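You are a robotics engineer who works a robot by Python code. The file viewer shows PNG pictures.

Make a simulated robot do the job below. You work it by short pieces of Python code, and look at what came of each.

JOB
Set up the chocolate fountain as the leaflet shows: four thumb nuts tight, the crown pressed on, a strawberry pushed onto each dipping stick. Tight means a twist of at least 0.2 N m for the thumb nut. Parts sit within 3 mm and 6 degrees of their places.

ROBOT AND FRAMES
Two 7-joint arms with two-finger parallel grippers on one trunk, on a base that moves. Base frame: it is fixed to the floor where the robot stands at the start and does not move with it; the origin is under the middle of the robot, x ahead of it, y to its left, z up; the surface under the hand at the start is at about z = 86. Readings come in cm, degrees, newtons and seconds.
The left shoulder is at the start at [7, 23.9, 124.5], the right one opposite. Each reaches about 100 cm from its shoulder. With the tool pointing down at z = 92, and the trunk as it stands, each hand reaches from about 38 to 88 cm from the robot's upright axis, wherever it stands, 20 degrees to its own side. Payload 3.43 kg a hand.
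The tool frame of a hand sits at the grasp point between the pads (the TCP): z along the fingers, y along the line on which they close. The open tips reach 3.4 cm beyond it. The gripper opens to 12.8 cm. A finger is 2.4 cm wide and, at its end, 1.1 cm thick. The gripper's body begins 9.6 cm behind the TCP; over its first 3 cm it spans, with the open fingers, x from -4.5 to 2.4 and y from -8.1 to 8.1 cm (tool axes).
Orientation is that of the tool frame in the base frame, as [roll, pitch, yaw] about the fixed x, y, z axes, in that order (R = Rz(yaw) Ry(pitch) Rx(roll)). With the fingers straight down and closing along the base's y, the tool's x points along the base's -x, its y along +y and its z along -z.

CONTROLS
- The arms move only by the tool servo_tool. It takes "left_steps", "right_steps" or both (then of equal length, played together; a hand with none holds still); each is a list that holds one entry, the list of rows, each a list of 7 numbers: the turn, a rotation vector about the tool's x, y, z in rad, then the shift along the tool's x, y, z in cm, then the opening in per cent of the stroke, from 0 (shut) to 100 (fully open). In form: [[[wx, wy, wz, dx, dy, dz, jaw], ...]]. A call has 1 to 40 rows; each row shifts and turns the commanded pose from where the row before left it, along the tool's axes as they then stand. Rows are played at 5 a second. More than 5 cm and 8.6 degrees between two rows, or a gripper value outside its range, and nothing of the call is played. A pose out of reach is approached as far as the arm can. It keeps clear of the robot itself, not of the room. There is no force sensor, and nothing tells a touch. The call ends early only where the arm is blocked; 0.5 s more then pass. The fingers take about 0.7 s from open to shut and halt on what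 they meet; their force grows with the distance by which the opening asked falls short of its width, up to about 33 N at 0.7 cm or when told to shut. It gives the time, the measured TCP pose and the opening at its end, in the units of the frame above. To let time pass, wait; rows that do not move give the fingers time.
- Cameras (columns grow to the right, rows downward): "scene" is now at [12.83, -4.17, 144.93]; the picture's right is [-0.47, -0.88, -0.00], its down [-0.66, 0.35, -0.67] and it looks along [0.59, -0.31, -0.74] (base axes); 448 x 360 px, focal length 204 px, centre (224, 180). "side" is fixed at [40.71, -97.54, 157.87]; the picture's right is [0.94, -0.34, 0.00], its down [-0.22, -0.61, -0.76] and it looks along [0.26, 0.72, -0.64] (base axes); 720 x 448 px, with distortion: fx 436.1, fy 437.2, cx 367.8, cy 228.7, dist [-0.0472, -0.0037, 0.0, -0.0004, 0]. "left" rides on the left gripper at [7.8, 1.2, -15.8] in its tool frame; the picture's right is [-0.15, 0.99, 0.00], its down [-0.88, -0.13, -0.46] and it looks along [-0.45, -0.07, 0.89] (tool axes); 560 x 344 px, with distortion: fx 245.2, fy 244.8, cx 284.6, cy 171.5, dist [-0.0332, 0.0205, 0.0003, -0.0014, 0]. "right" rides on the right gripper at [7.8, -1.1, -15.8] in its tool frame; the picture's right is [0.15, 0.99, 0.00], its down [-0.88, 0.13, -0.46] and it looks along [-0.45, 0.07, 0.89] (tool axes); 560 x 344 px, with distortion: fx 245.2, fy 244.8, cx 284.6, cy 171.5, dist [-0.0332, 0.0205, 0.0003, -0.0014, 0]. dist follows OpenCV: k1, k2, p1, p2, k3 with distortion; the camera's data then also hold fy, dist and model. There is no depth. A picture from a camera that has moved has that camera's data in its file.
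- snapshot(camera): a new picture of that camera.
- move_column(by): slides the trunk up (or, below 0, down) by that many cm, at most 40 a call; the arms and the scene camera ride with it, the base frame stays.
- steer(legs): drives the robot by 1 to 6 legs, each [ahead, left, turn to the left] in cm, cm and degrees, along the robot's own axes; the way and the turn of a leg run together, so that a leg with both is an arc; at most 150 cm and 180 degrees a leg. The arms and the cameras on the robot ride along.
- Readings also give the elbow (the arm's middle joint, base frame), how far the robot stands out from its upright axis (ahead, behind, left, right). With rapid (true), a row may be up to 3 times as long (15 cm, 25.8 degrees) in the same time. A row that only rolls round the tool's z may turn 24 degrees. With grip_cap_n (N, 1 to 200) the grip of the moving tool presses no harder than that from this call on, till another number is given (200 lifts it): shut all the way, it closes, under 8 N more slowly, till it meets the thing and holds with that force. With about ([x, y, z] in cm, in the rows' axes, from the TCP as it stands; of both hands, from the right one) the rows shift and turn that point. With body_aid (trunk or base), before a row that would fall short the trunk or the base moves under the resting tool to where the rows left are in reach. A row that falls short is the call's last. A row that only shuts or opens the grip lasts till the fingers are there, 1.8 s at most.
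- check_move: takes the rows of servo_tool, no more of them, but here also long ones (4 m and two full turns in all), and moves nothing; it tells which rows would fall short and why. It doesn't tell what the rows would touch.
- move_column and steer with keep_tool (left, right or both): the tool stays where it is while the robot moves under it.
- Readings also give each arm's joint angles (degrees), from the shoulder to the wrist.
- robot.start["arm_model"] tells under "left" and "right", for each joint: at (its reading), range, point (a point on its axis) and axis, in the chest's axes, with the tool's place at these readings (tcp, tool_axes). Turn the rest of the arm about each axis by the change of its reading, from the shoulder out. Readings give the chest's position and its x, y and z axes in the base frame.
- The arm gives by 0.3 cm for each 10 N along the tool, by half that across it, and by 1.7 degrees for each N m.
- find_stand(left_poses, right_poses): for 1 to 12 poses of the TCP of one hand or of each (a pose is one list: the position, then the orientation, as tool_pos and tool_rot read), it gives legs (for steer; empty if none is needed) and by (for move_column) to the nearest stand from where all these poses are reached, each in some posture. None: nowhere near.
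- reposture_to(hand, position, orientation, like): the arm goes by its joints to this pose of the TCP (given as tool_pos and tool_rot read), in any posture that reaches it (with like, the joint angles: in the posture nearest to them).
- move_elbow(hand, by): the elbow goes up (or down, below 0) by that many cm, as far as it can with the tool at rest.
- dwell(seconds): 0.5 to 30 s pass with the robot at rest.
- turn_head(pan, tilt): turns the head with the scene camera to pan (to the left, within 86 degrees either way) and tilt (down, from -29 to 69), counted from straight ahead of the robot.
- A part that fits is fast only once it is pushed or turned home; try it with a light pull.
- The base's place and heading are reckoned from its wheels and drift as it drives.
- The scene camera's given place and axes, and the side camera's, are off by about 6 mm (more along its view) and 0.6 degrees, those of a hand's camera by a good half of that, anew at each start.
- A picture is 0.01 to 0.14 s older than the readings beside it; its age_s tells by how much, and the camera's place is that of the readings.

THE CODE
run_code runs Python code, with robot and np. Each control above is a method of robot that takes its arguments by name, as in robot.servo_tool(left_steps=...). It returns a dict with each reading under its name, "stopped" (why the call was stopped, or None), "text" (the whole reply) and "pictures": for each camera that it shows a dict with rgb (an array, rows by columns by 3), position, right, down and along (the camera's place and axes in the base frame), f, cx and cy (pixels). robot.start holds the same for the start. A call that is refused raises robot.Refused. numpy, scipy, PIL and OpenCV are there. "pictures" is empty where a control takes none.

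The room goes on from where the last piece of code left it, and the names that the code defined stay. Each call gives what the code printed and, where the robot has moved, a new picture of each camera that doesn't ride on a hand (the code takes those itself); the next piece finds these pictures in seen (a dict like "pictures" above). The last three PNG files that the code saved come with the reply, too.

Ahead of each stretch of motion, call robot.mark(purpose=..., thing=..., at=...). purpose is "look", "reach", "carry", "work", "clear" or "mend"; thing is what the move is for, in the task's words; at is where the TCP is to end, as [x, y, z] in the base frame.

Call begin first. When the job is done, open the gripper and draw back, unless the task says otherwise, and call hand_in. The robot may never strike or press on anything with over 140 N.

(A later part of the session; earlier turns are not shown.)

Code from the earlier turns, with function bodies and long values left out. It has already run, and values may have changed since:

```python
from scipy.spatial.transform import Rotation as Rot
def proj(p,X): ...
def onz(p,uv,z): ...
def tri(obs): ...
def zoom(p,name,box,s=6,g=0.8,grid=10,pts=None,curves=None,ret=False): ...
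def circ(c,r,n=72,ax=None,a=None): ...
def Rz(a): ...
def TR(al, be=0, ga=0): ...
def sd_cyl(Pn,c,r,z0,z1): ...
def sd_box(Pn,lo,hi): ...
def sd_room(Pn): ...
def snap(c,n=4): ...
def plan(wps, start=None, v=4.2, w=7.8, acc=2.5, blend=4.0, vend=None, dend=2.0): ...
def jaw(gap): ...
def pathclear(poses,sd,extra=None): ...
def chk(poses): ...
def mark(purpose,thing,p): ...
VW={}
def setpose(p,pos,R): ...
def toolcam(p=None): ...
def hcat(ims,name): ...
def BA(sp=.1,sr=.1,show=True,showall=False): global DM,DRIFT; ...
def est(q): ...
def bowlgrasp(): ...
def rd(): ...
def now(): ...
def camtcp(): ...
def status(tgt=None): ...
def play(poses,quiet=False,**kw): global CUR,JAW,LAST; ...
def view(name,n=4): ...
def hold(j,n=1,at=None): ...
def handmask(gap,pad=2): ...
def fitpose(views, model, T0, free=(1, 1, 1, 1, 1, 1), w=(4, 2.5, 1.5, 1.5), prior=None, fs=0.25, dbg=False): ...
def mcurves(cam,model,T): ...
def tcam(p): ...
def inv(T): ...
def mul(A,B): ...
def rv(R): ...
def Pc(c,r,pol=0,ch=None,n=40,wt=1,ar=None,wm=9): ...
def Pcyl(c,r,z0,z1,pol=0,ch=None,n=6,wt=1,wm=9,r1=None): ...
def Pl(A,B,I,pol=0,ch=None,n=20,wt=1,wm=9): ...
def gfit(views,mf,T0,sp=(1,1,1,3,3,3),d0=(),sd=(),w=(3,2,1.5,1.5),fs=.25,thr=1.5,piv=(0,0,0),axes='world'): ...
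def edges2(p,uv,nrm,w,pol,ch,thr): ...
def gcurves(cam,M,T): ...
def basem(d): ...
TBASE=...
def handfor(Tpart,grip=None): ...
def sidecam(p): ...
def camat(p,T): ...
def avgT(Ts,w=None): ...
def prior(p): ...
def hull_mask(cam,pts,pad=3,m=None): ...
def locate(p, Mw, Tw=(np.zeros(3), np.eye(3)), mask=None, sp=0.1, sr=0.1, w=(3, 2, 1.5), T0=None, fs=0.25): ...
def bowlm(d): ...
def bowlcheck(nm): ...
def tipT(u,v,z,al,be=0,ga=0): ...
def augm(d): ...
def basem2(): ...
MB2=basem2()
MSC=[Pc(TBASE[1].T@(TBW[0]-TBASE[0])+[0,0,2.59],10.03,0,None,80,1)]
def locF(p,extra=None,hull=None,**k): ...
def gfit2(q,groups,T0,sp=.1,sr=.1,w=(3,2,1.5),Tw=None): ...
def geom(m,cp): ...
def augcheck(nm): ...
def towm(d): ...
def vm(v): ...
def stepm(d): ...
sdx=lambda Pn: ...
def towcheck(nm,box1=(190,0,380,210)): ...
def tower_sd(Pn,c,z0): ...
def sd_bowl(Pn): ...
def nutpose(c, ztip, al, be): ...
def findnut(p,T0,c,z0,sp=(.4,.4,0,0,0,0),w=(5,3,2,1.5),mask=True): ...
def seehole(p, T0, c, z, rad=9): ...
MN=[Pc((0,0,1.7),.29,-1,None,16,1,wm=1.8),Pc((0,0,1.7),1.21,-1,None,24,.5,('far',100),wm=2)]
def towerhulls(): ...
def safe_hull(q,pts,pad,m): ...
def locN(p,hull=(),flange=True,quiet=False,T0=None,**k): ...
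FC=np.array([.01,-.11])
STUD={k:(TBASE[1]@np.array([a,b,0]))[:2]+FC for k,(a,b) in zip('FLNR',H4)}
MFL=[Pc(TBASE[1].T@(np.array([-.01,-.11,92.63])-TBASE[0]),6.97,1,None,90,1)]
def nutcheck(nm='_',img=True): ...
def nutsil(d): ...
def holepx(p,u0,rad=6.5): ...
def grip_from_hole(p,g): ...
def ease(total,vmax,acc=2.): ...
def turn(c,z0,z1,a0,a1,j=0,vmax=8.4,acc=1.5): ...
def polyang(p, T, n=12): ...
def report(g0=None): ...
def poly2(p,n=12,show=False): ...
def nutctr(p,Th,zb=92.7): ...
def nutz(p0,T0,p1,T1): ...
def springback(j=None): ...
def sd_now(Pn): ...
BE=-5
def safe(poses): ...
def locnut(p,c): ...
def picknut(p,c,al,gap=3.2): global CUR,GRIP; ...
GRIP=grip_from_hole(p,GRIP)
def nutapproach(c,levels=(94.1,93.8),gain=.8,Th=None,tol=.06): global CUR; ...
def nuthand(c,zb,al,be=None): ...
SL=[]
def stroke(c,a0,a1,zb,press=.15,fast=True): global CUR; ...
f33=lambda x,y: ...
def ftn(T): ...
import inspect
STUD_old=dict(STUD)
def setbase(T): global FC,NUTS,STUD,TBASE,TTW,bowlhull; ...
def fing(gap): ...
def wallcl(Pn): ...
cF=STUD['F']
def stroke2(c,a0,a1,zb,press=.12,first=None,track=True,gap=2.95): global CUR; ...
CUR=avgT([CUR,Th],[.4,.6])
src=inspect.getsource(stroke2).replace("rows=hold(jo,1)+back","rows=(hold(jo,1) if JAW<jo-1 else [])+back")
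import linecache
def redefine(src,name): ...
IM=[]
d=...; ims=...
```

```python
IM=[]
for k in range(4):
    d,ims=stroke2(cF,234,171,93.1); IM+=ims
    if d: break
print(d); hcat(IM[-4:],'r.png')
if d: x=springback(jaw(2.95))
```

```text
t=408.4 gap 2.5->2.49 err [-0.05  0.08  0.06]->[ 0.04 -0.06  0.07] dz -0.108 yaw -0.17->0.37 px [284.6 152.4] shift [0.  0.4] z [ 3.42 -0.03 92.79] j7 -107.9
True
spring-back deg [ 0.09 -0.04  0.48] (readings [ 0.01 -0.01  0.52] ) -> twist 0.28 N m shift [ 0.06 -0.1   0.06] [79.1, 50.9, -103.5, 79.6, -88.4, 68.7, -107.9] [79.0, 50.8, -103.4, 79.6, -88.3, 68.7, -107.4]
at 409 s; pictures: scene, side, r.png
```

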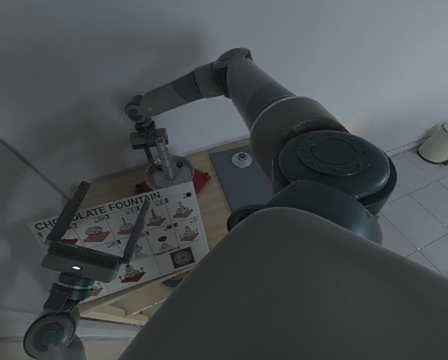

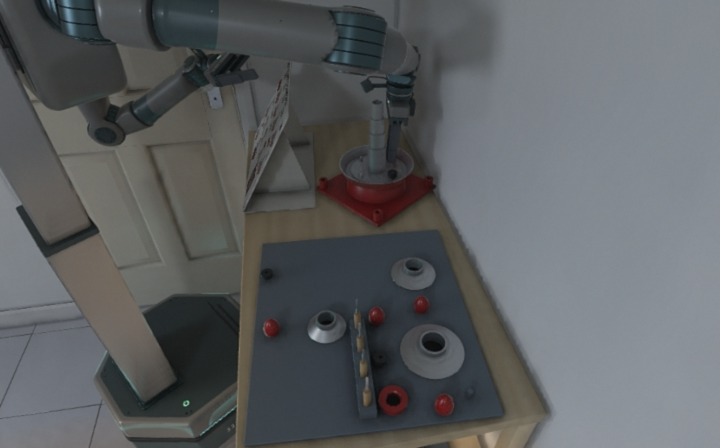

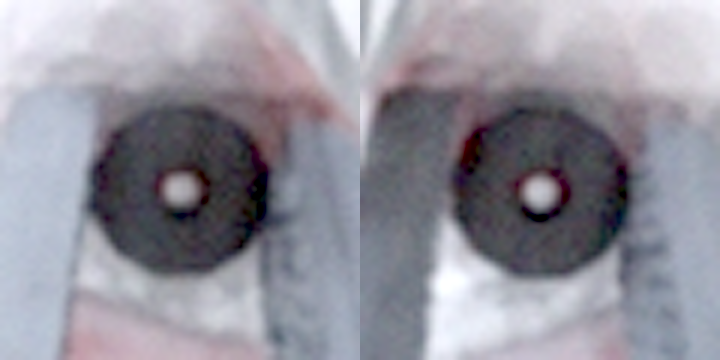

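```python
cR=STUD['R']; dF=np.array([3.43,-.02])-cF; print('offset seen at F',dF)
arc=[FC+5.95*np.array([np.cos(a),np.sin(a)]) for a in np.radians([20,-10,-38])]
wps=[(*nuthand(cF,94.9,171),jaw(3.2),1.2)]+[(*nuthand(c,95.3,a),jaw(3.3),2) for c,a in zip(arc,(170,168,165))]+[(*nuthand(cR,94.5,162),jaw(3.2))]
ps=plan(wps,v=2.6,w=8,acc=2)
print(pathclear(ps,lambda X:np.minimum(tower_sd(X,FC,92.03),sd_room(X))))
mark('mend','thumb nut',wps[-1][0])
play(safe(ps))
p=view('_'); Th=locN(p); q=camat(p,Th)
u=holepx(p,proj(q,np.r_[cR,94.35])[0],rad=5.5); print('nut top at',onz(q,[u],94.35),cR, 'tri',tri([nutctr(p,Th),(camat(VW['h0'],locN(VW['h0'],quiet=True,sp=.3,sr=.3)),np.array([200.3,147.2]))]))
zoom(q,'r.png',(200,40,420,200),5,curves=gcurves(q,MB2+MSC+MFL,TBASE),pts=proj(q,np.array([[*STUD[k],94.35] for k in 'FRLN'])),g=.7)
```

```text
offset seen at F [-0.11 -0.06]
[0.9 1.  1.8 2.4 1.8 1.3 1.1]
t=410.8 stop=None read tips [ 2.02 -7.79 95.24] ori [161.7  -4.9  -0.1] gap 3.19 q [80.7, 62.0, -104.8, 88.9, -89.1, 67.6, -100.4] elbow [-13. -35. 136.] chest z 140.37
   read-cmd [-0.04  0.25  0.1 ] rot [ 0.06 -0.13 -0.31] | cam-cmd [0.07 0.12 0.11] rot [ 0.12 -0.07 -0.25]
hand-prior [-0.  -0.1 -0.1] [-0.06 -0.03 -0.01] hand-cmd [0.01 0.09 0.01] [ 0.04 -0.12 -0.29] 108 0.13
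nut top at [ 1.89 -8.01 94.35] [ 2.15 -8.05] tri (array([ 2.06, -8.05, 94.08]), [array([ 0.1, -0.3]), array([0. , 0.3])])
r.png px = 199.6 + x/5, 39.6 + y/5
at 411 s; pictures: scene, side, r.png
```

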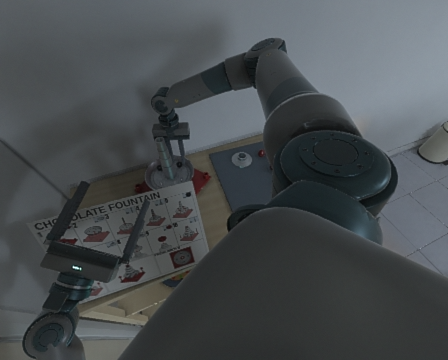

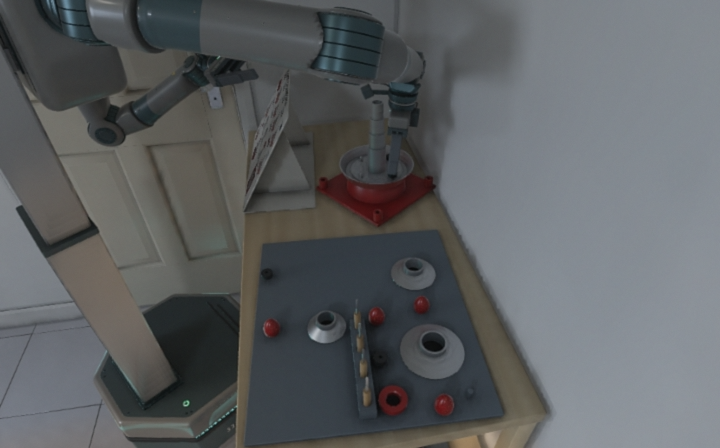

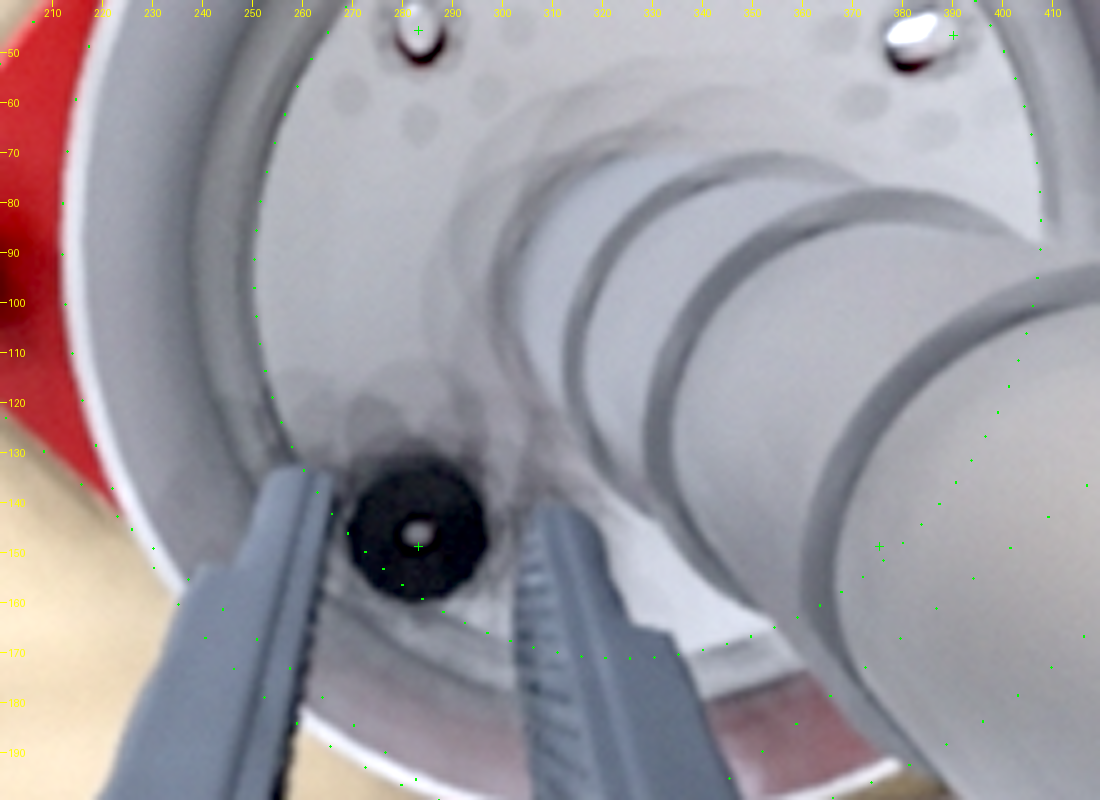

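```python
CUR=avgT([CUR,Th],[.4,.6]); cR=np.array([2.08,-8.05])
first=[(*nuthand(cR,z,a),jaw(3.05)) for z,a in ((94.1,163),(93.5,164),(93.1,165))]
d,ims=stroke2(cR,165,144,93.1,first=safe(first)); print(d); hcat(ims,'r.png')
x=springback(jaw(2.95))
```

```text
t=413.8 gap 2.5->2.44 err [-0.02  0.    0.02]->[ 0.02 -0.07 -0.  ] dz -0.136 yaw 0.16->0.63 px [284.5 153.1] shift [ 0.  -0.2] z [ 1.91 -8.04 92.9 ] j7 -84.0
True
spring-back deg [0.32 0.21 0.66] (readings [0.26 0.23 0.62] ) -> twist 0.39 N m shift [-0.   -0.03  0.11] [78.3, 62.3, -103.8, 88.4, -89.8, 65.1, -84.0] [78.3, 62.2, -103.9, 88.6, -90.3, 65.1, -82.8]
at 415 s; pictures: scene, side, r.png
```

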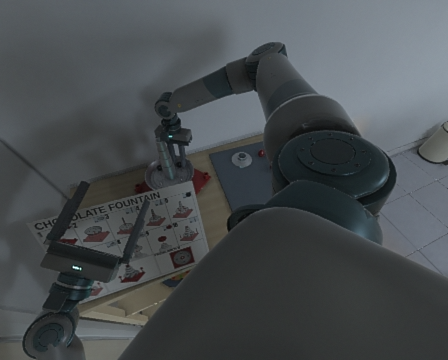

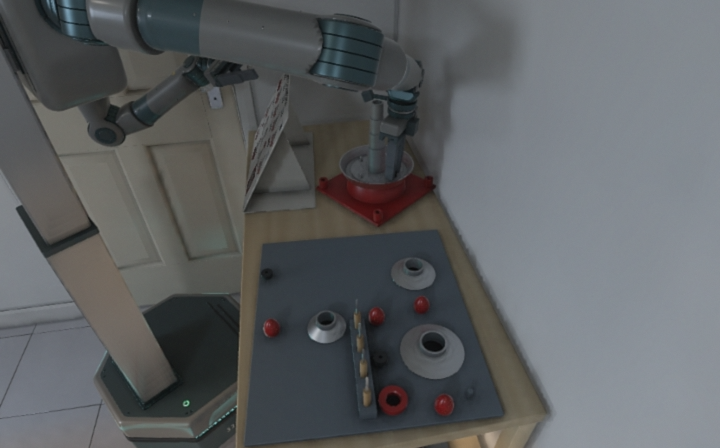

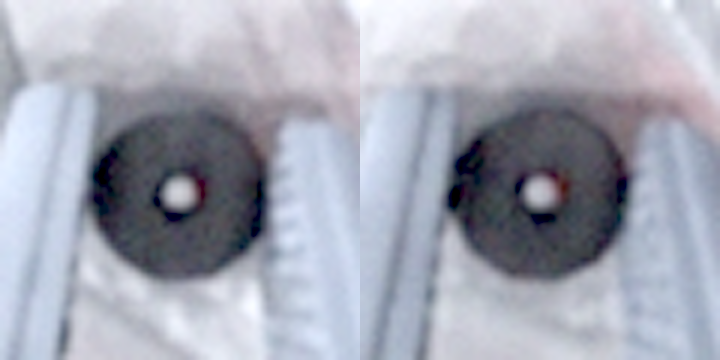

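```python
A_=np.array([(-35.67,-19.66),(7.15,-19.61),(6.98,-67.49),(-35.6,-67.4)]); B_=np.array([(-32.49,-21.04),(10.16,-24.11),(6.82,-71.71),(-35.75,-68.7)])
ca,cb=A_.mean(0),B_.mean(0); H_=(A_-ca).T@(B_-cb); th=np.degrees(np.arctan2(H_[0,1]-H_[1,0],H_[0,0]+H_[1,1])); print(th)
mt=lambda c:(Rz(th)[:2,:2]@(np.array(c)-ca)+cb)
OLD=dict(n1=(-33.9,-31.1,88.2),n4=(-12.1,-54.9,88.2),tL=(-2.15,-53.85,89.37),tM=(-1.7,-33.9,89.37),tS=(-21.43,-46.03,89.37),cr=(-11.2,-63.3,88.3),k1=(-15.5,-48,96.5),k2=(-15.5,-53.15,96.5),k3=(-15.5,-58.35,96.5),k4=(-15.5,-63.6,96.5),s1=(-32.1,-45.9,88.2),s2=(-11.6,-45.5,88.2),s3=(-2.1,-43.8,88.2),s4=(-2.9,-65,88.2))
POS={k:np.r_[mt(v[:2]),v[2]] for k,v in OLD.items()}
for k,v in POS.items(): print(k,v)
s=snap('side',8); VW['side2']=s; qs=sidecam(s)
cv=[proj(qs,circ(POS[k],r,30)) for k,r in (('n1',1.25),('n4',1.25),('tL',2.5),('tM',2.2),('tS',1.9),('cr',2.45))]+[proj(qs,circ([*POS[k][:2],86.6],r,50)) for k,r in (('tL',6.01),('tM',4.91),('tS',3.82))]
zoom(qs,'s.png',(245,240,505,440),5,curves=cv,pts=proj(qs,np.array(list(POS.values()))),g=.7)
```

```text
-3.9703961117669064
n1 [-31.52 -32.62  88.2 ]
n4 [-11.42 -57.87  88.2 ]
tL [ -1.42 -57.52  89.37]
tM [  0.41 -37.64  89.37]
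tS [-20.12 -48.38  89.37]
cr [-11.11 -66.32  88.3 ]
k1 [-14.34 -50.76  96.5 ]
k2 [-14.69 -55.89  96.5 ]
k3 [-15.05 -61.08  96.5 ]
k4 [-15.42 -66.32  96.5 ]
s1 [-30.75 -47.51  88.2 ]
s2 [-10.27 -48.53  88.2 ]
s3 [ -0.68 -47.49  88.2 ]
s4 [ -2.94 -68.59  88.2 ]
s.png px = 244.6 + x/5, 239.6 + y/5
at 415 s; pictures: s.png
```

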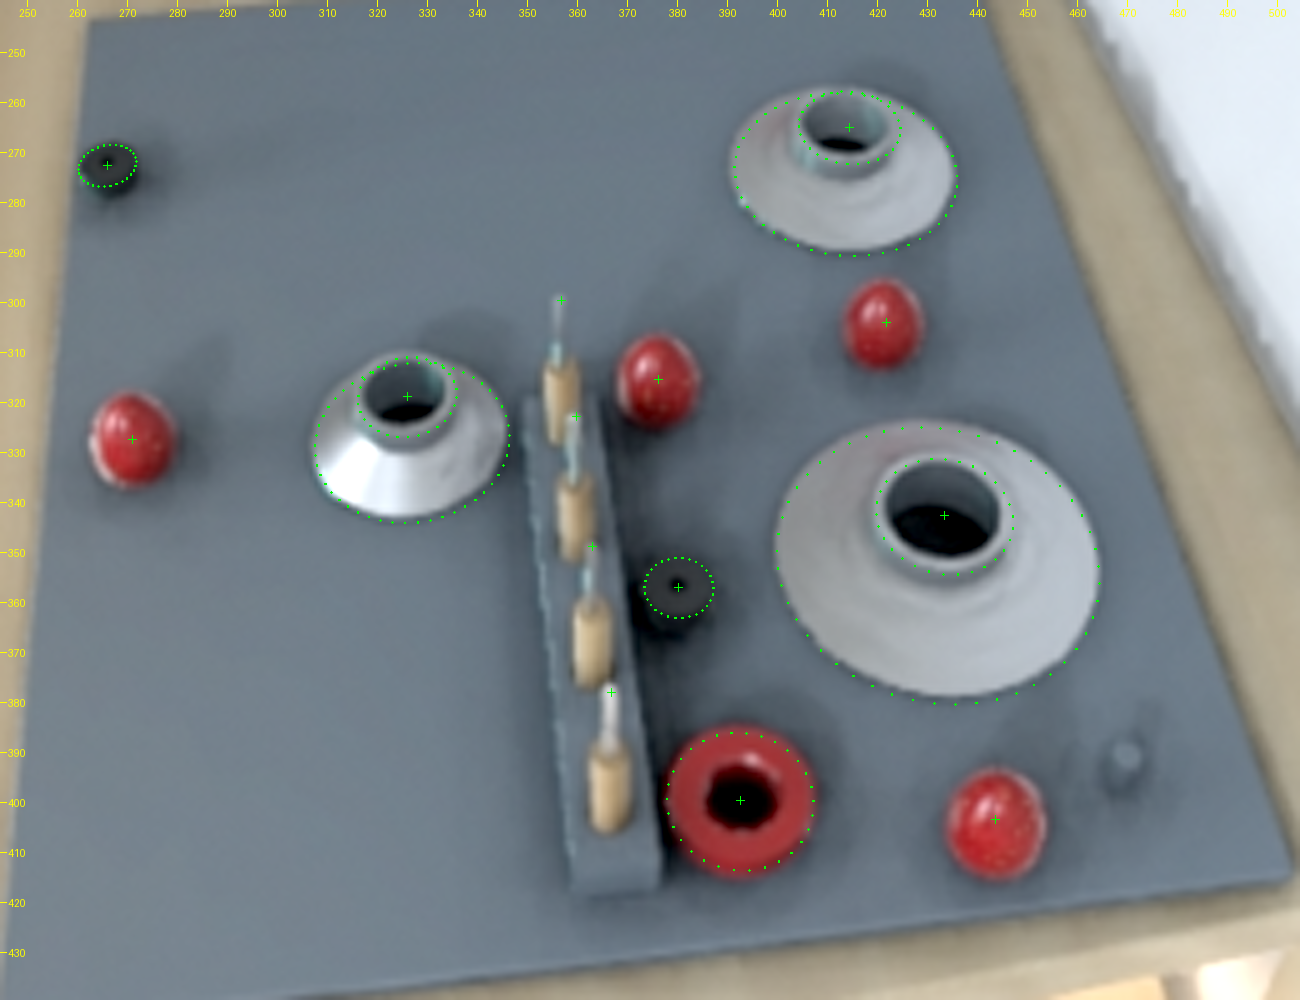

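```python
ks=sorted([k for k in linecache.cache if k.startswith('code')],key=lambda k:int(k[4:]))
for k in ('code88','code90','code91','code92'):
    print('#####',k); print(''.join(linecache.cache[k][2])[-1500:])
RM=Rz(th); tm=np.r_[mt([0,0]),0]
def sd_tray(Pn,skip=()):
    Q=(Pn-tm)@RM   # old mat axes
    L=[sd_box(Q,[-17.3,-66,86],[-13.65,-45.3,89.6])]
    for k,v in POS.items():
        if k in skip or k in GONE: continue
        if k[0]=='k': L+= [sd_cyl(Pn,v[:2],.68,86,93.4),sd_cyl(Pn,v[:2],.2,86,96.6)]
        elif k[0]=='s': L.append(sd_cyl(Pn,v[:2],1.6,86,90.3))
        elif k[0]=='n': L.append(sd_cyl(Pn,v[:2],1.27,86,88.2))
        elif k=='cr': L.append(sd_cyl(Pn,v[:2],2.45,86,88.3))
        else:
            r0,r1=dict(tL=(6.01,2.5),tM=(4.91,2.2),tS=(3.82,1.9))[k]; L+=[sd_cyl(Pn,v[:2],r1+(r0-r1)*t,86,88.4-1.7*t+.3) for t in (0,.25,.5,.75,1)]+[sd_cyl(Pn,v[:2],r1,86,89.4)]
    return np.minimum.reduce(L)
GONE=set()
def sd_leaf(Pn):
    Q=(Pn-[-37.4,-7.6,0])@Rz(-4.4)+[-34.4,-7.6,0]
    a=np.array([-34.4,86.3]);b=np.array([-19.4,112.1]); t=(b-a)/np.linalg.norm(b-a); n=np.array([t[1],-t[0]]); q=Q[...,[0,2]]-a
    return np.minimum.reduce([sd_box(np.stack([q@t,q@n,Q[...,1]],-1),[0,-.3,-7.8],[np.linalg.norm(b-a),.5,34.5]),sd_box(Q,[-28,-7.8,86],[-17.5,34.5,101]),sd_box(Q,[-34,-7.8,86],[-15.7,34.5,87])])
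def sd_now(Pn,skip=()): return np.minimum.reduce([sd_room(Pn),sd_tray(Pn,skip),tower_sd(Pn,FC,92.03),sd_bowl(Pn)])
B=nutpose(POS['n1'][:2],90.5,77,BE)
wps=[(CUR[0]+[.1,-.2,2.6],CUR[1],jaw(3.2),1.5),(*tipT(0,-15,99,132,-5),jaw(3.5),6),(*tipT(-24,-30,98,88,-5),jaw(4),6),(*B,jaw(4))]
ps=plan(wps); chk(ps); print(pathclear(ps,sd_now))
```

```text
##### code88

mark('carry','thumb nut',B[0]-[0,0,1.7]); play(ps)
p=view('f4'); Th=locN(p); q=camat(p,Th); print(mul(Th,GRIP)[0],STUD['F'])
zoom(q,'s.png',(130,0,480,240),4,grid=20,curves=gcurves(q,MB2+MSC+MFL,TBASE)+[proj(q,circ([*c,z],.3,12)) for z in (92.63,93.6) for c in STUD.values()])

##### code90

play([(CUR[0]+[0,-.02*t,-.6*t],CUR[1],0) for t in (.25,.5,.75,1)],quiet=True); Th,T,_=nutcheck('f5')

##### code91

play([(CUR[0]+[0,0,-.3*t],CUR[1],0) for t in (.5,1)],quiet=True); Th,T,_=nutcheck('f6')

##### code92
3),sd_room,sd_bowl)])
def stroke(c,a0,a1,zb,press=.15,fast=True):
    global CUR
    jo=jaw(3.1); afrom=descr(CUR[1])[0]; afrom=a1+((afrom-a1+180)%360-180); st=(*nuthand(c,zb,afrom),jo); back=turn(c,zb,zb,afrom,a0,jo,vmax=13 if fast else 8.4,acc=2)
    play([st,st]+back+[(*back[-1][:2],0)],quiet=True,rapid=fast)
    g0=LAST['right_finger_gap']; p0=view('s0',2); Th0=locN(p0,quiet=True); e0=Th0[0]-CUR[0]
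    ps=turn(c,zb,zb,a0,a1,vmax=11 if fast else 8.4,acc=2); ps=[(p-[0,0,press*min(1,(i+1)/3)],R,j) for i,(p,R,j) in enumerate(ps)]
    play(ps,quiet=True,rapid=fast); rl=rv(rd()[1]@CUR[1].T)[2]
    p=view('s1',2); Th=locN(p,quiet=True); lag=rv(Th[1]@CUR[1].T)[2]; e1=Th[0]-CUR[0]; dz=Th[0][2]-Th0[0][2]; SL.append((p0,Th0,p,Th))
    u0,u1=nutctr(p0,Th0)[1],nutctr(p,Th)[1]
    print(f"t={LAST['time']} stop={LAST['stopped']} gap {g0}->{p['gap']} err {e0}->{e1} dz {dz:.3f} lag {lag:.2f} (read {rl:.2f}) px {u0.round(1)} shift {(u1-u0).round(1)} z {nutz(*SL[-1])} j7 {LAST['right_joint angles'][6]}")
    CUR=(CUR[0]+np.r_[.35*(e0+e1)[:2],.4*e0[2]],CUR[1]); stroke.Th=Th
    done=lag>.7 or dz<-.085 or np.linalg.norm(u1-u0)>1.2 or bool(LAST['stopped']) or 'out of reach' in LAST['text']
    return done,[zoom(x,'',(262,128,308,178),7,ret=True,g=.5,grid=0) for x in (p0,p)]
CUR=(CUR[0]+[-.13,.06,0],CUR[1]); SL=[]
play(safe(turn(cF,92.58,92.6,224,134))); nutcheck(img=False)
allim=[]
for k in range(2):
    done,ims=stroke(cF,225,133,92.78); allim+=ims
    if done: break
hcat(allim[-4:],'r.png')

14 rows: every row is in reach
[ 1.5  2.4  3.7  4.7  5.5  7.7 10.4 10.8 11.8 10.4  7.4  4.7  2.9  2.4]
at 415 s; pictures: scene, side
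```

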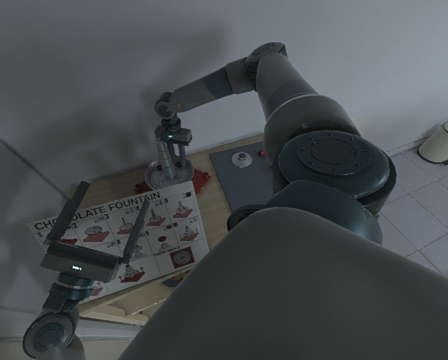

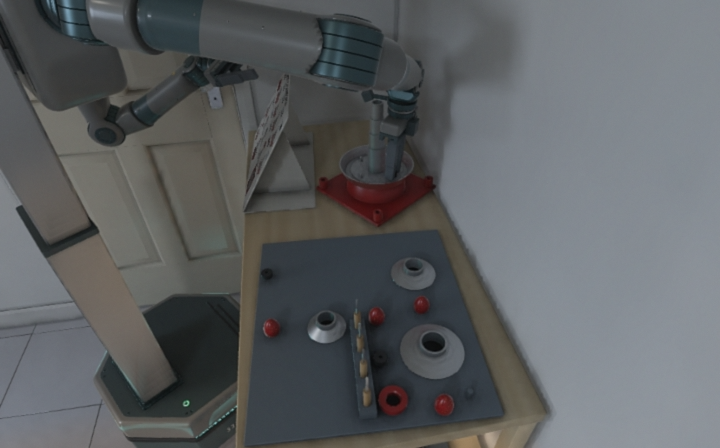

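```python
Z=np.array([nutz(*x) for x in SL[:18]]); print('old F by nut',Z[:,:2].mean(0),Z[:,:2].std(0),STUD_old['F'],Z[:,2].round(2))
Z=np.array([nutz(*x) for x in SL[19:-1]]); print('new F',Z[:,:2].mean(0),Z[:,:2].std(0),STUD['F'],Z[:,2].round(2))
ims=[]
V=[(SL[-1][0],SL[-1][1]),(SL[-1][2],SL[-1][3]),(SL[-2][0],SL[-2][1]),(SL[-2][2],SL[-2][3]),(VW['h0'],locN(VW['h0'],quiet=True,sp=.3,sr=.3))]
rows=[]
for key in 'NL':
    ims=[]
    for p,T in V:
        q=camat(p,T); u=proj(q,np.r_[STUD[key],93.1])[0]; x0,y0=int(u[0])-14,max(0,int(u[1])-14)
        ims.append(zoom(q,'',(x0,y0,x0+28,y0+28),10,ret=True,grid=0,g=1,curves=[proj(q,circ([*STUD[key],z],.3,12)) for z in (92.63,93.6)]))
    hcat(ims,key+'.png')
```

```text
old F by nut [ 5.75 -0.06] [0.01 0.02] [ 5.81 -0.07] [93.16 93.13 93.1  93.09 93.06 92.98 92.97 92.92 92.96 92.93 92.96 92.96 92.95 92.87 92.85 92.83 92.81 92.81]
new F [ 3.44 -0.02] [0.01 0.01] [3.54 0.04] [92.8  92.83 92.77 92.76 92.74 92.64 92.79]
at 415 s; pictures: N.png, L.png
```

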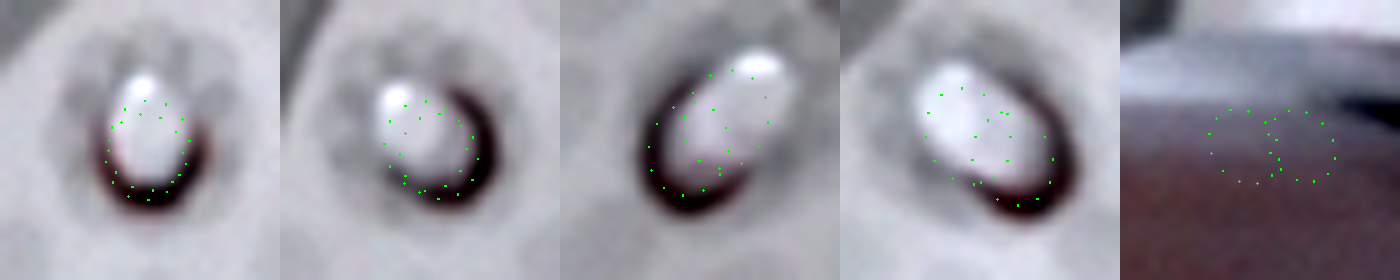

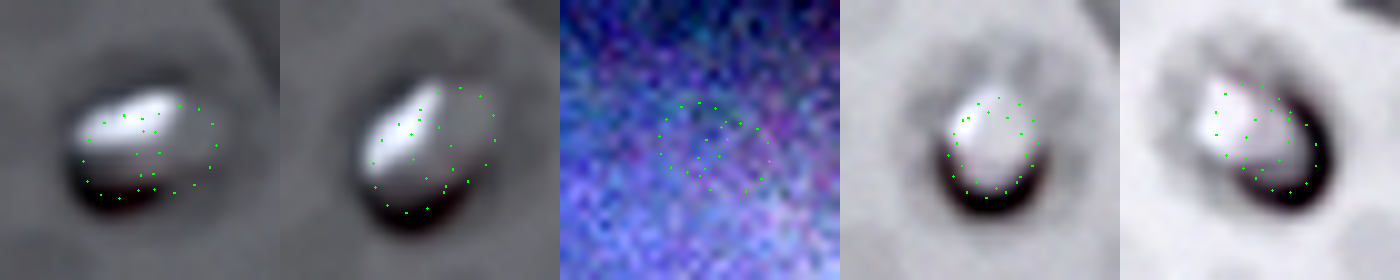

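```python
STUD['F']=np.array([3.46,-.02]); STUD['R']=np.array([2.07,-8.07]); STUD['N']=np.array([-6.03,-6.69]); STUD['L']=np.array([-4.64,1.38]); NUTS={k:STUD[k] for k in 'RF'}
mark('reach','thumb nut',B[0]-[0,0,3.35]); play(safe(ps))
p=view('i1'); T0,c=locnut(p,POS['n1'][:2]); print(c,POS['n1']); q=camat(p,T0)
zoom(q,'r.png',(225,90,345,190),7,curves=gcurves(q,MN,(np.r_[c,86.5],np.eye(3))),g=.7)
```

```text
t=418.3 stop=None read tips [-31.34 -32.7   90.69] ori [77.  -5.1  0.2] gap 4.01 q [74.4, 108.5, -135.4, 137.5, -140.2, 44.5, 4.5] elbow [-38. -59. 142.] chest z 140.43
   read-cmd [ 0.18 -0.13  0.19] rot [0.14 0.17 0.02] | cam-cmd [ 0.1  -0.18  0.23] rot [0.15 0.02 0.14]
[-31.64 -32.36] [-31.52 -32.62  88.2 ]
r.png px = 224.571 + x/7, 89.5714 + y/7
at 418 s; pictures: scene, side, r.png
```

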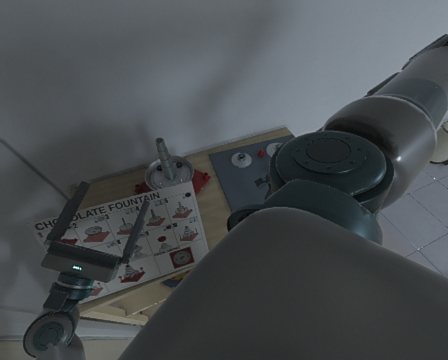

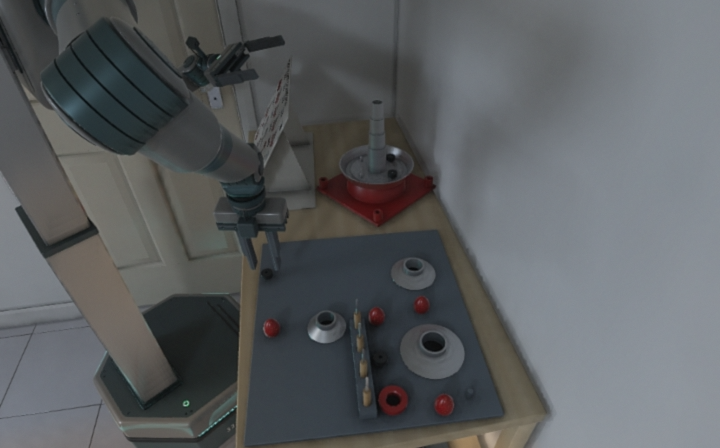

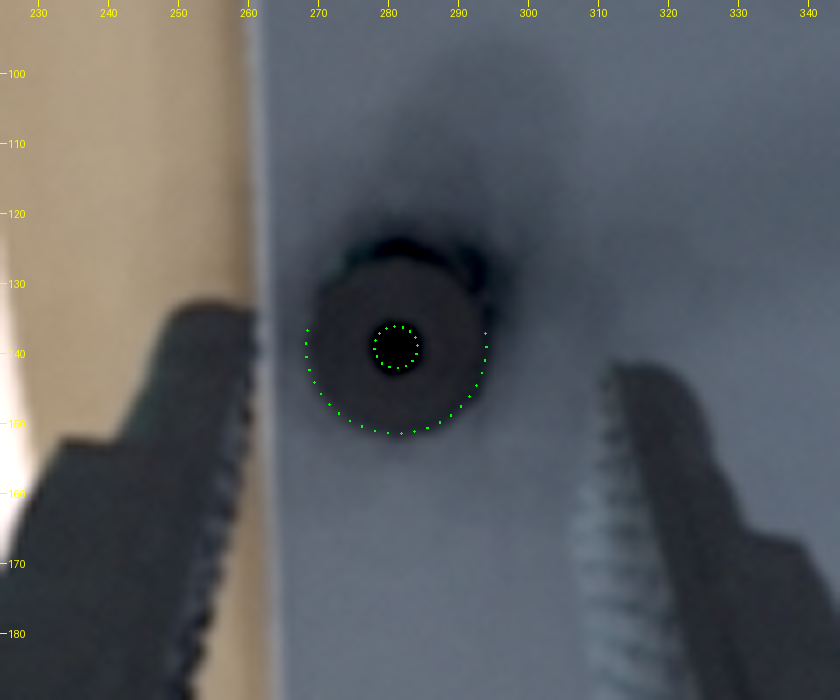

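```python
redefine(inspect.getsource(picknut).replace("nutpose(c,87.15,al,BE)","nutpose(c,87.4,al,BE)"),'picknut')
GRIP_old=GRIP
picknut(VW['i1'],c,77)
play(hold(0,1),grip_cap_n=22); p=view('i2'); GRIP=grip_from_hole(p,GRIP); CUR=avgT([CUR,prior(p)]); GONE.add('n1'); print(GRIP[0],GRIP_old[0],p['gap'])
cN=STUD['N']
B=nuthand(cN,97.3,76,BE)
ps=plan([(CUR[0]+[1,.3,7.],CUR[1],0,5),(B[0]+[-4,-12,4],TR(76,BE),0,7),(B[0]+[0,-.5,2.5],TR(76,BE),0,2),(*B,0)],v=4); chk(ps); print(pathclear([(a,b,jaw(2.5)) for a,b,_ in ps],sd_now))
ps2=ps+plan([(*nuthand(cN,92.6,76),0)],start=ps[-1])+turn(cN,92.6,92.6,76,-7,0); chk(ps2); print(pathclear([(a,b,jaw(3.)) for a,b,_ in ps2[len(ps):]],sd_now))
```

```text
nut at [-31.64 -32.36]
t=419.8 stop=None read tips [-31.62 -32.34  87.3 ] ori [77.  -4.8  0.2] gap 3.2 q [71.6, 100.4, -140.4, 134.0, -150.8, 40.4, 17.8] elbow [-33. -56. 140.] chest z 140.73
   read-cmd [ 0.02 -0.02 -0.1 ] rot [-0.15  0.24  0.02] | cam-cmd [-0.06 -0.02 -0.08] rot [-0.23  0.11 -0.06]
nut middle in tool [0.01 0.04 3.06]
r.png px = 244.556 + x/9, 114.556 + y/9
t=421.1 stop=None read tips [-31.66 -32.37  87.36] ori [76.9 -4.7  0.1] gap 2.5 q [71.6, 100.4, -140.5, 134.1, -151.3, 40.6, 18.1] elbow [-33. -56. 140.] chest z 140.73
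   read-cmd [-0.03 -0.04 -0.04] rot [-0.27  0.16 -0.09] | cam-cmd [-0.08 -0.01 -0.08] rot [-0.31  0.1   0.02]
hole px [284.34 154.05] shift [ 0.01 -0.05  0.  ]
[-0.07 -0.01  4.21] [-0.14  0.02  4.03] 2.5
14 rows: every row is in reach
[11.6 12.1 13.6 13.3 11.1  9.7  9.8  9.9  8.7  8.1  6.7  3.   1.4  1.2]
30 rows: every row is in reach
[1.1 1.1 0.7 0.4 0.4 0.5 0.6 0.6 0.7 0.7 0.6 0.6 0.6 0.5 0.4 0.3]
at 421 s; pictures: scene, side, r.png
```

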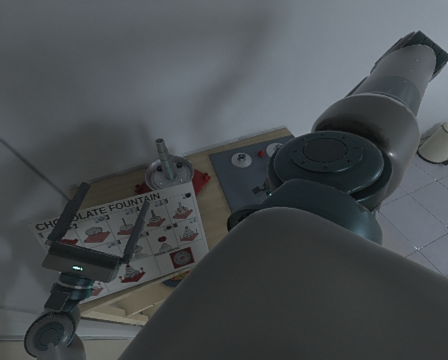

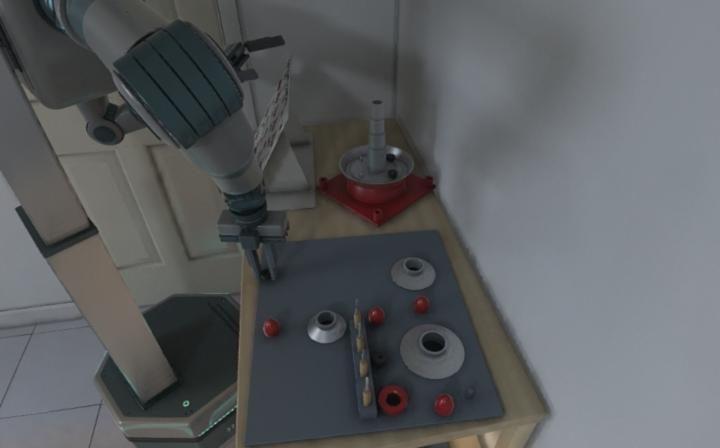

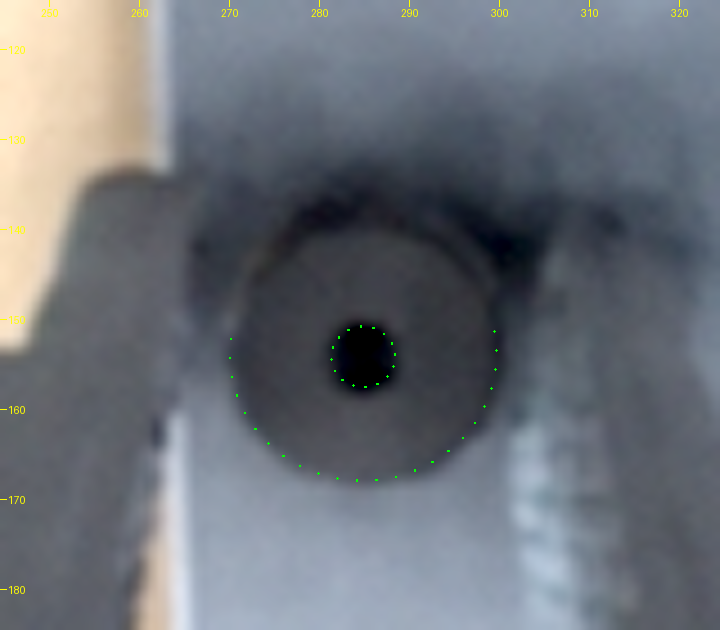

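```python
tc=toolcam(); top=GRIP[0]+GRIP[1]@[0,0,1.7]; dr=(tc['position']-top); dr/=abs(dr[2]); GRIP=(GRIP[0]+.2*dr,GRIP[1]); print(GRIP[0])
mark('carry','thumb nut',nuthand(cN,93,76)[0]); play(safe(ps))
p=view('i3',6); Th=locN(p); q=camat(p,Th); print(mul(Th,GRIP)[0],cN)
u=proj(q,np.r_[cN,93.1])[0]; x0,y0=int(u[0])-30,int(u[1])-20
zoom(q,'r.png',(x0,y0,x0+60,y0+60),12,grid=10,g=1,curves=[proj(q,circ([*cN,z],.3,12)) for z in (92.63,93.8)])
zoom(q,'s.png',(130,0,480,240),4,grid=20,curves=gcurves(q,MB2+MSC+MFL,TBASE)+[proj(q,circ([*c,z],.3,12)) for z in (92.63,93.8) for c in STUD.values()])
```

```text
[ 0.01 -0.02  4.01]
t=424.3 stop=None read tips [-5.94 -6.57 98.25] ori [76.  -5.  -0.1] gap 2.5 q [74.4, 69.6, -95.1, 112.8, -103.8, 69.2, 4.6] elbow [-16. -40. 135.] chest z 140.39
   read-cmd [0.07 0.12 0.14] rot [-0.02 -0.1  -0.01] | cam-cmd [0.04 0.11 0.19] rot [-0.21 -0.21 -0.03]
hand-prior [-0.13 -0.11 -0.13] [-0.05 -0.08 -0.03] hand-cmd [-0.08  0.01  0.03] [-0.17 -0.23 -0.05] 128 0.23
[-6.08 -6.62 97.54] [-6.03 -6.69]
r.png px = 253.542 + x/12, 114.542 + y/12
s.png px = 129.625 + x/4, -0.375 + y/4
at 424 s; pictures: scene, side, r.png, s.png
```

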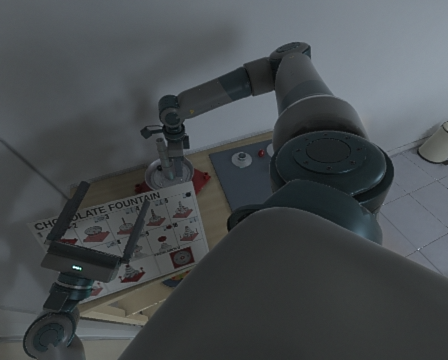

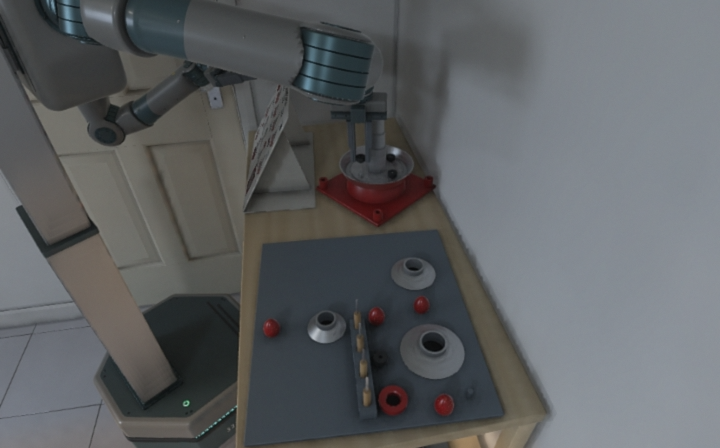

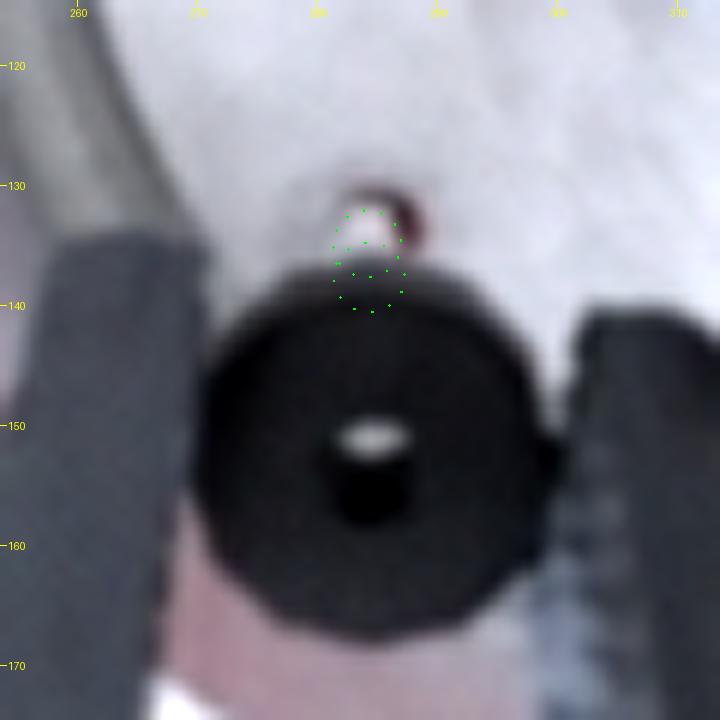

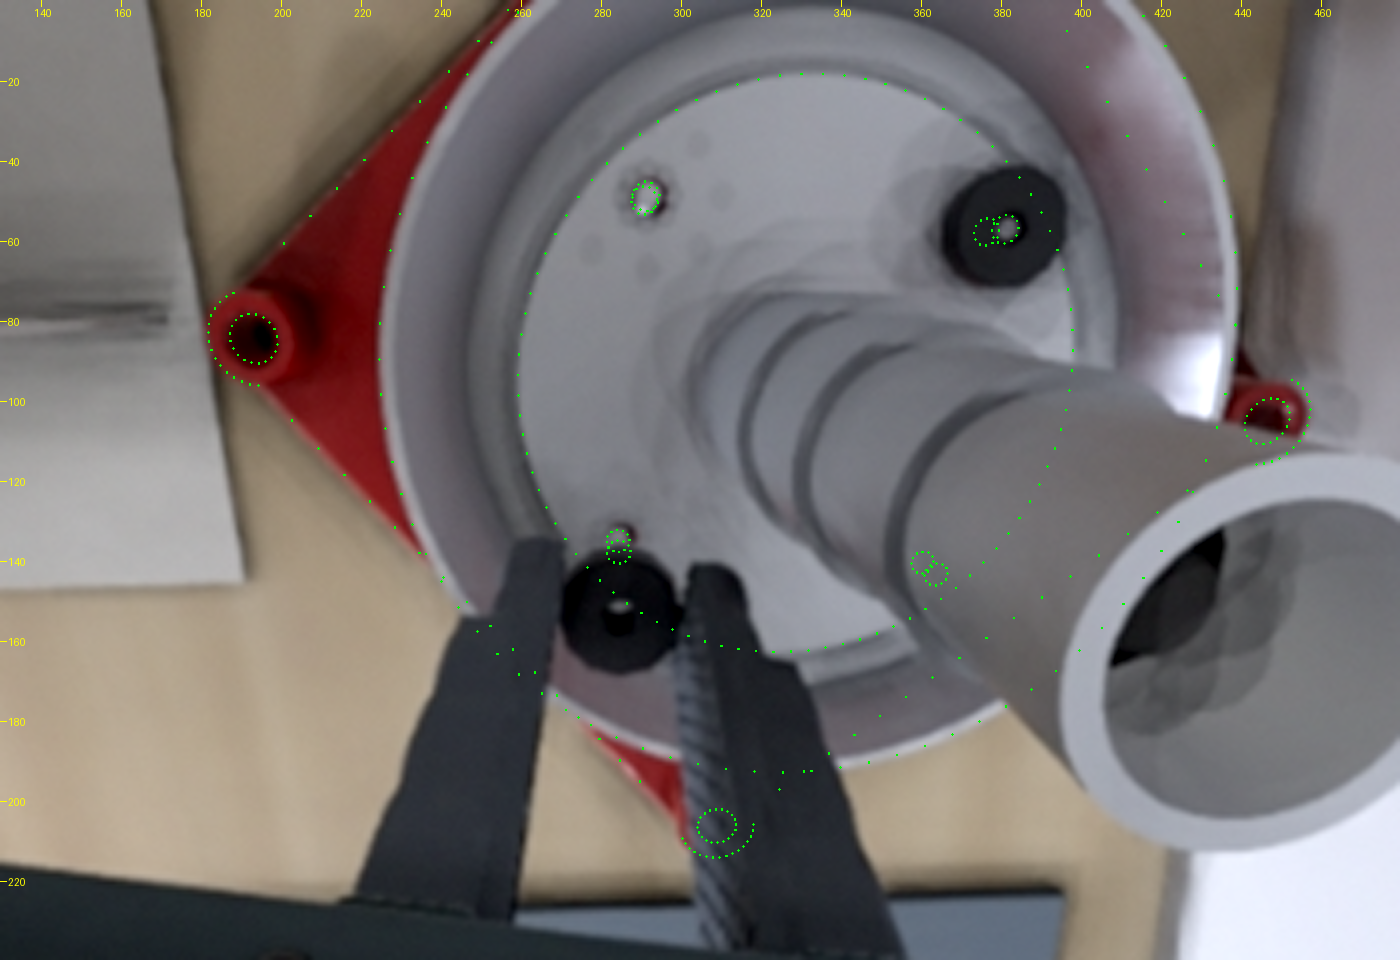

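```python
redefine(inspect.getsource(nutapproach).replace("93.3-T[0][2]","93.45-T[0][2]"),'nutapproach')
cN=np.array([-6.03,-6.68])
T=mul(Th,GRIP); e=np.r_[.8*(cN-T[0][:2]),94.45-T[0][2]]; Rc=Rot.from_rotvec(-.6*np.radians(rv(Th[1]@CUR[1].T))).as_matrix()
g0=mul(CUR,GRIP)[0]; Rn=Rc@CUR[1]; tgt=(g0+e-Rn@GRIP[0],Rn,0)
mark('work','thumb nut',nuthand(cN,93,76)[0])
play(plan([tgt],v=1.4,acc=2),quiet=True)
Th,T=nutapproach(cN,levels=(94.05,))
```

```text
hand-prior [ 0.03 -0.09 -0.08] [-0.01 -0.13 -0.06] hand-cmd [-0.04  0.04 -0.05] [-0.27 -0.36 -0.1 ] 110 0.16
nut by grip [-5.99 -6.65 94.37] tilt [ 0.02 -0.4 ] heading 75.95 gap 2.5
hand-prior [-0.04 -0.13 -0.04] [-0.04 -0.07 -0.03] hand-cmd [-0.05  0.03 -0.02] [-0.24 -0.32 -0.09] 110 0.15
nut by grip [-6.03 -6.68 94.07] tilt [ 0.05 -0.37] heading 75.95 gap 2.5
hand-prior [-0.02 -0.12 -0.09] [-0.01 -0.13 -0.  ] hand-cmd [-0.09  0.08 -0.05] [-0.13 -0.39 -0.14] 107 0.16
nut by grip [-6.08 -6.62 93.42] tilt [ 0.16 -0.43] heading 75.91 gap 2.5
at 428 s; pictures: scene, side, r.png
```

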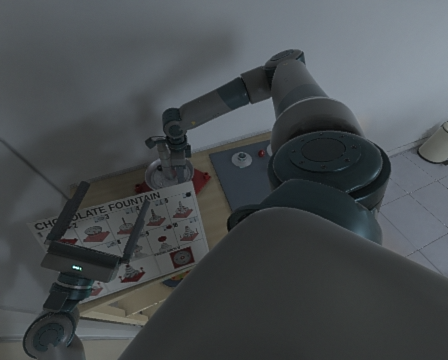

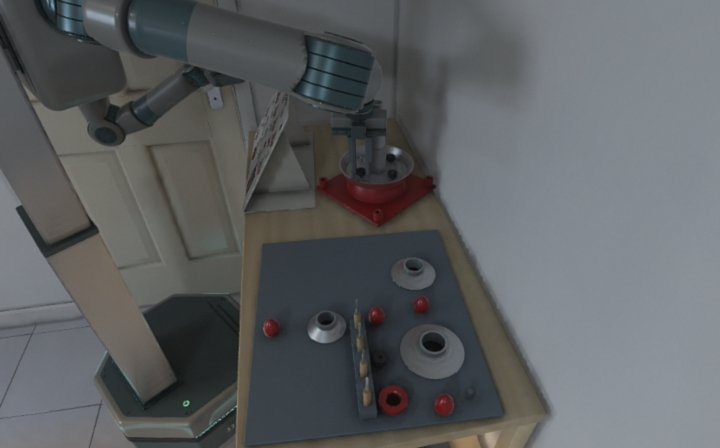

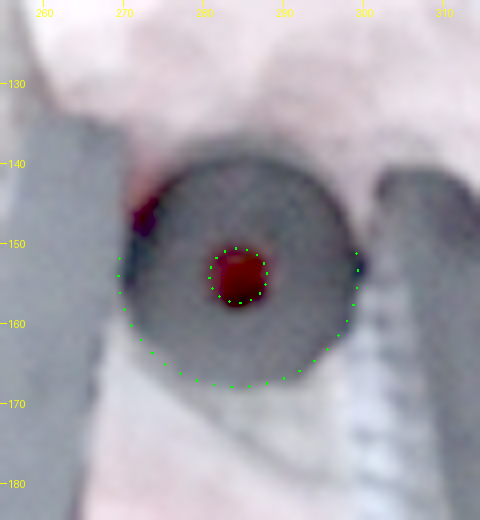

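```python
play([(CUR[0]+np.array([.02,-.03,-.62])*t,CUR[1],0) for t in (.25,.5,.75,1)],quiet=True); Th,T,_=nutcheck('i4')
```

```text
hand-prior [ 0.   -0.11 -0.09] [-0.   -0.14  0.01] hand-cmd [-0.1   0.13  0.17] [-0.1  -0.53 -0.  ] 108 0.17
nut by grip [-6.05 -6.6  93.03] tilt [ 0.19 -0.57] heading 76.06 gap 2.49
at 429 s; pictures: scene, side, r.png
```

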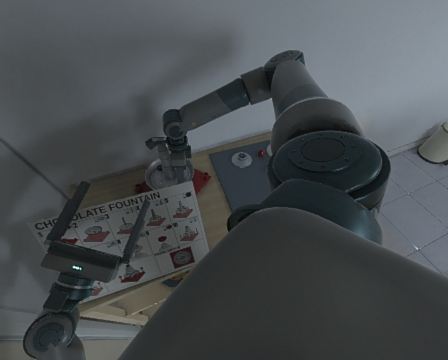

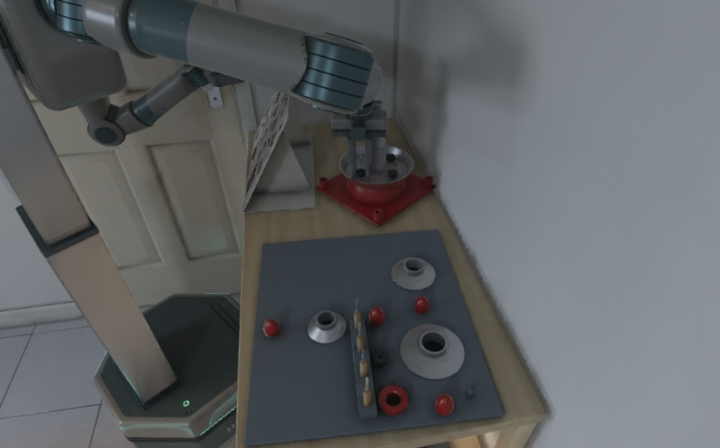

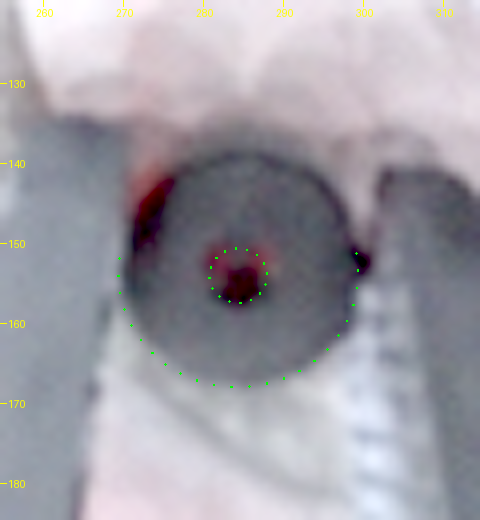

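```python
NUTS['N']=cN=np.array([-6.05,-6.63]); 
CUR=(CUR[0]+[-.08,.08,-.03],Rot.from_rotvec(np.radians([-.1,-.25,-.05])).as_matrix()@CUR[1]); z0=mul(CUR,GRIP)[0][2]; print(z0, mul(CUR,GRIP)[0])
play(safe(turn(cN,z0,z0+.02,76,-6)),quiet=True); Th,T,_=nutcheck(img=False)
IM=[]
for k in range(2):
    d,ims=stroke2(cN,77,-7,93.15); IM+=ims
    if d: break
print(d); hcat(IM[-4:],'r.png')
```

```text
92.82431178020013 [-6.05 -6.65 92.82]
hand-prior [ 0.03 -0.05 -0.2 ] [0.03 0.01 0.  ] hand-cmd [0.04 0.05 0.13] [ 0.04 -0.17  0.26] 59 0.24
nut by grip [-6.   -6.58 92.98] tilt [ 0.19 -0.39] heading -5.75 gap 2.45
t=438.5 gap 2.49->2.49 err [-0.03 -0.09 -0.11]->[-0.    0.01  0.01] dz -0.002 yaw 0.03->0.27 px [284.7 153.2] shift [-0.6 -0.5] z [-6.01 -6.61 93.02] j7 91.8
t=445.4 gap 2.48->2.48 err [ 0.01  0.04 -0.03]->[0.06 0.04 0.07] dz -0.014 yaw -0.06->0.15 px [284.6 154.1] shift [-0.9 -0.5] z [-6.   -6.57 93.13] j7 92.2
False
at 445 s; pictures: scene, side, r.png
```

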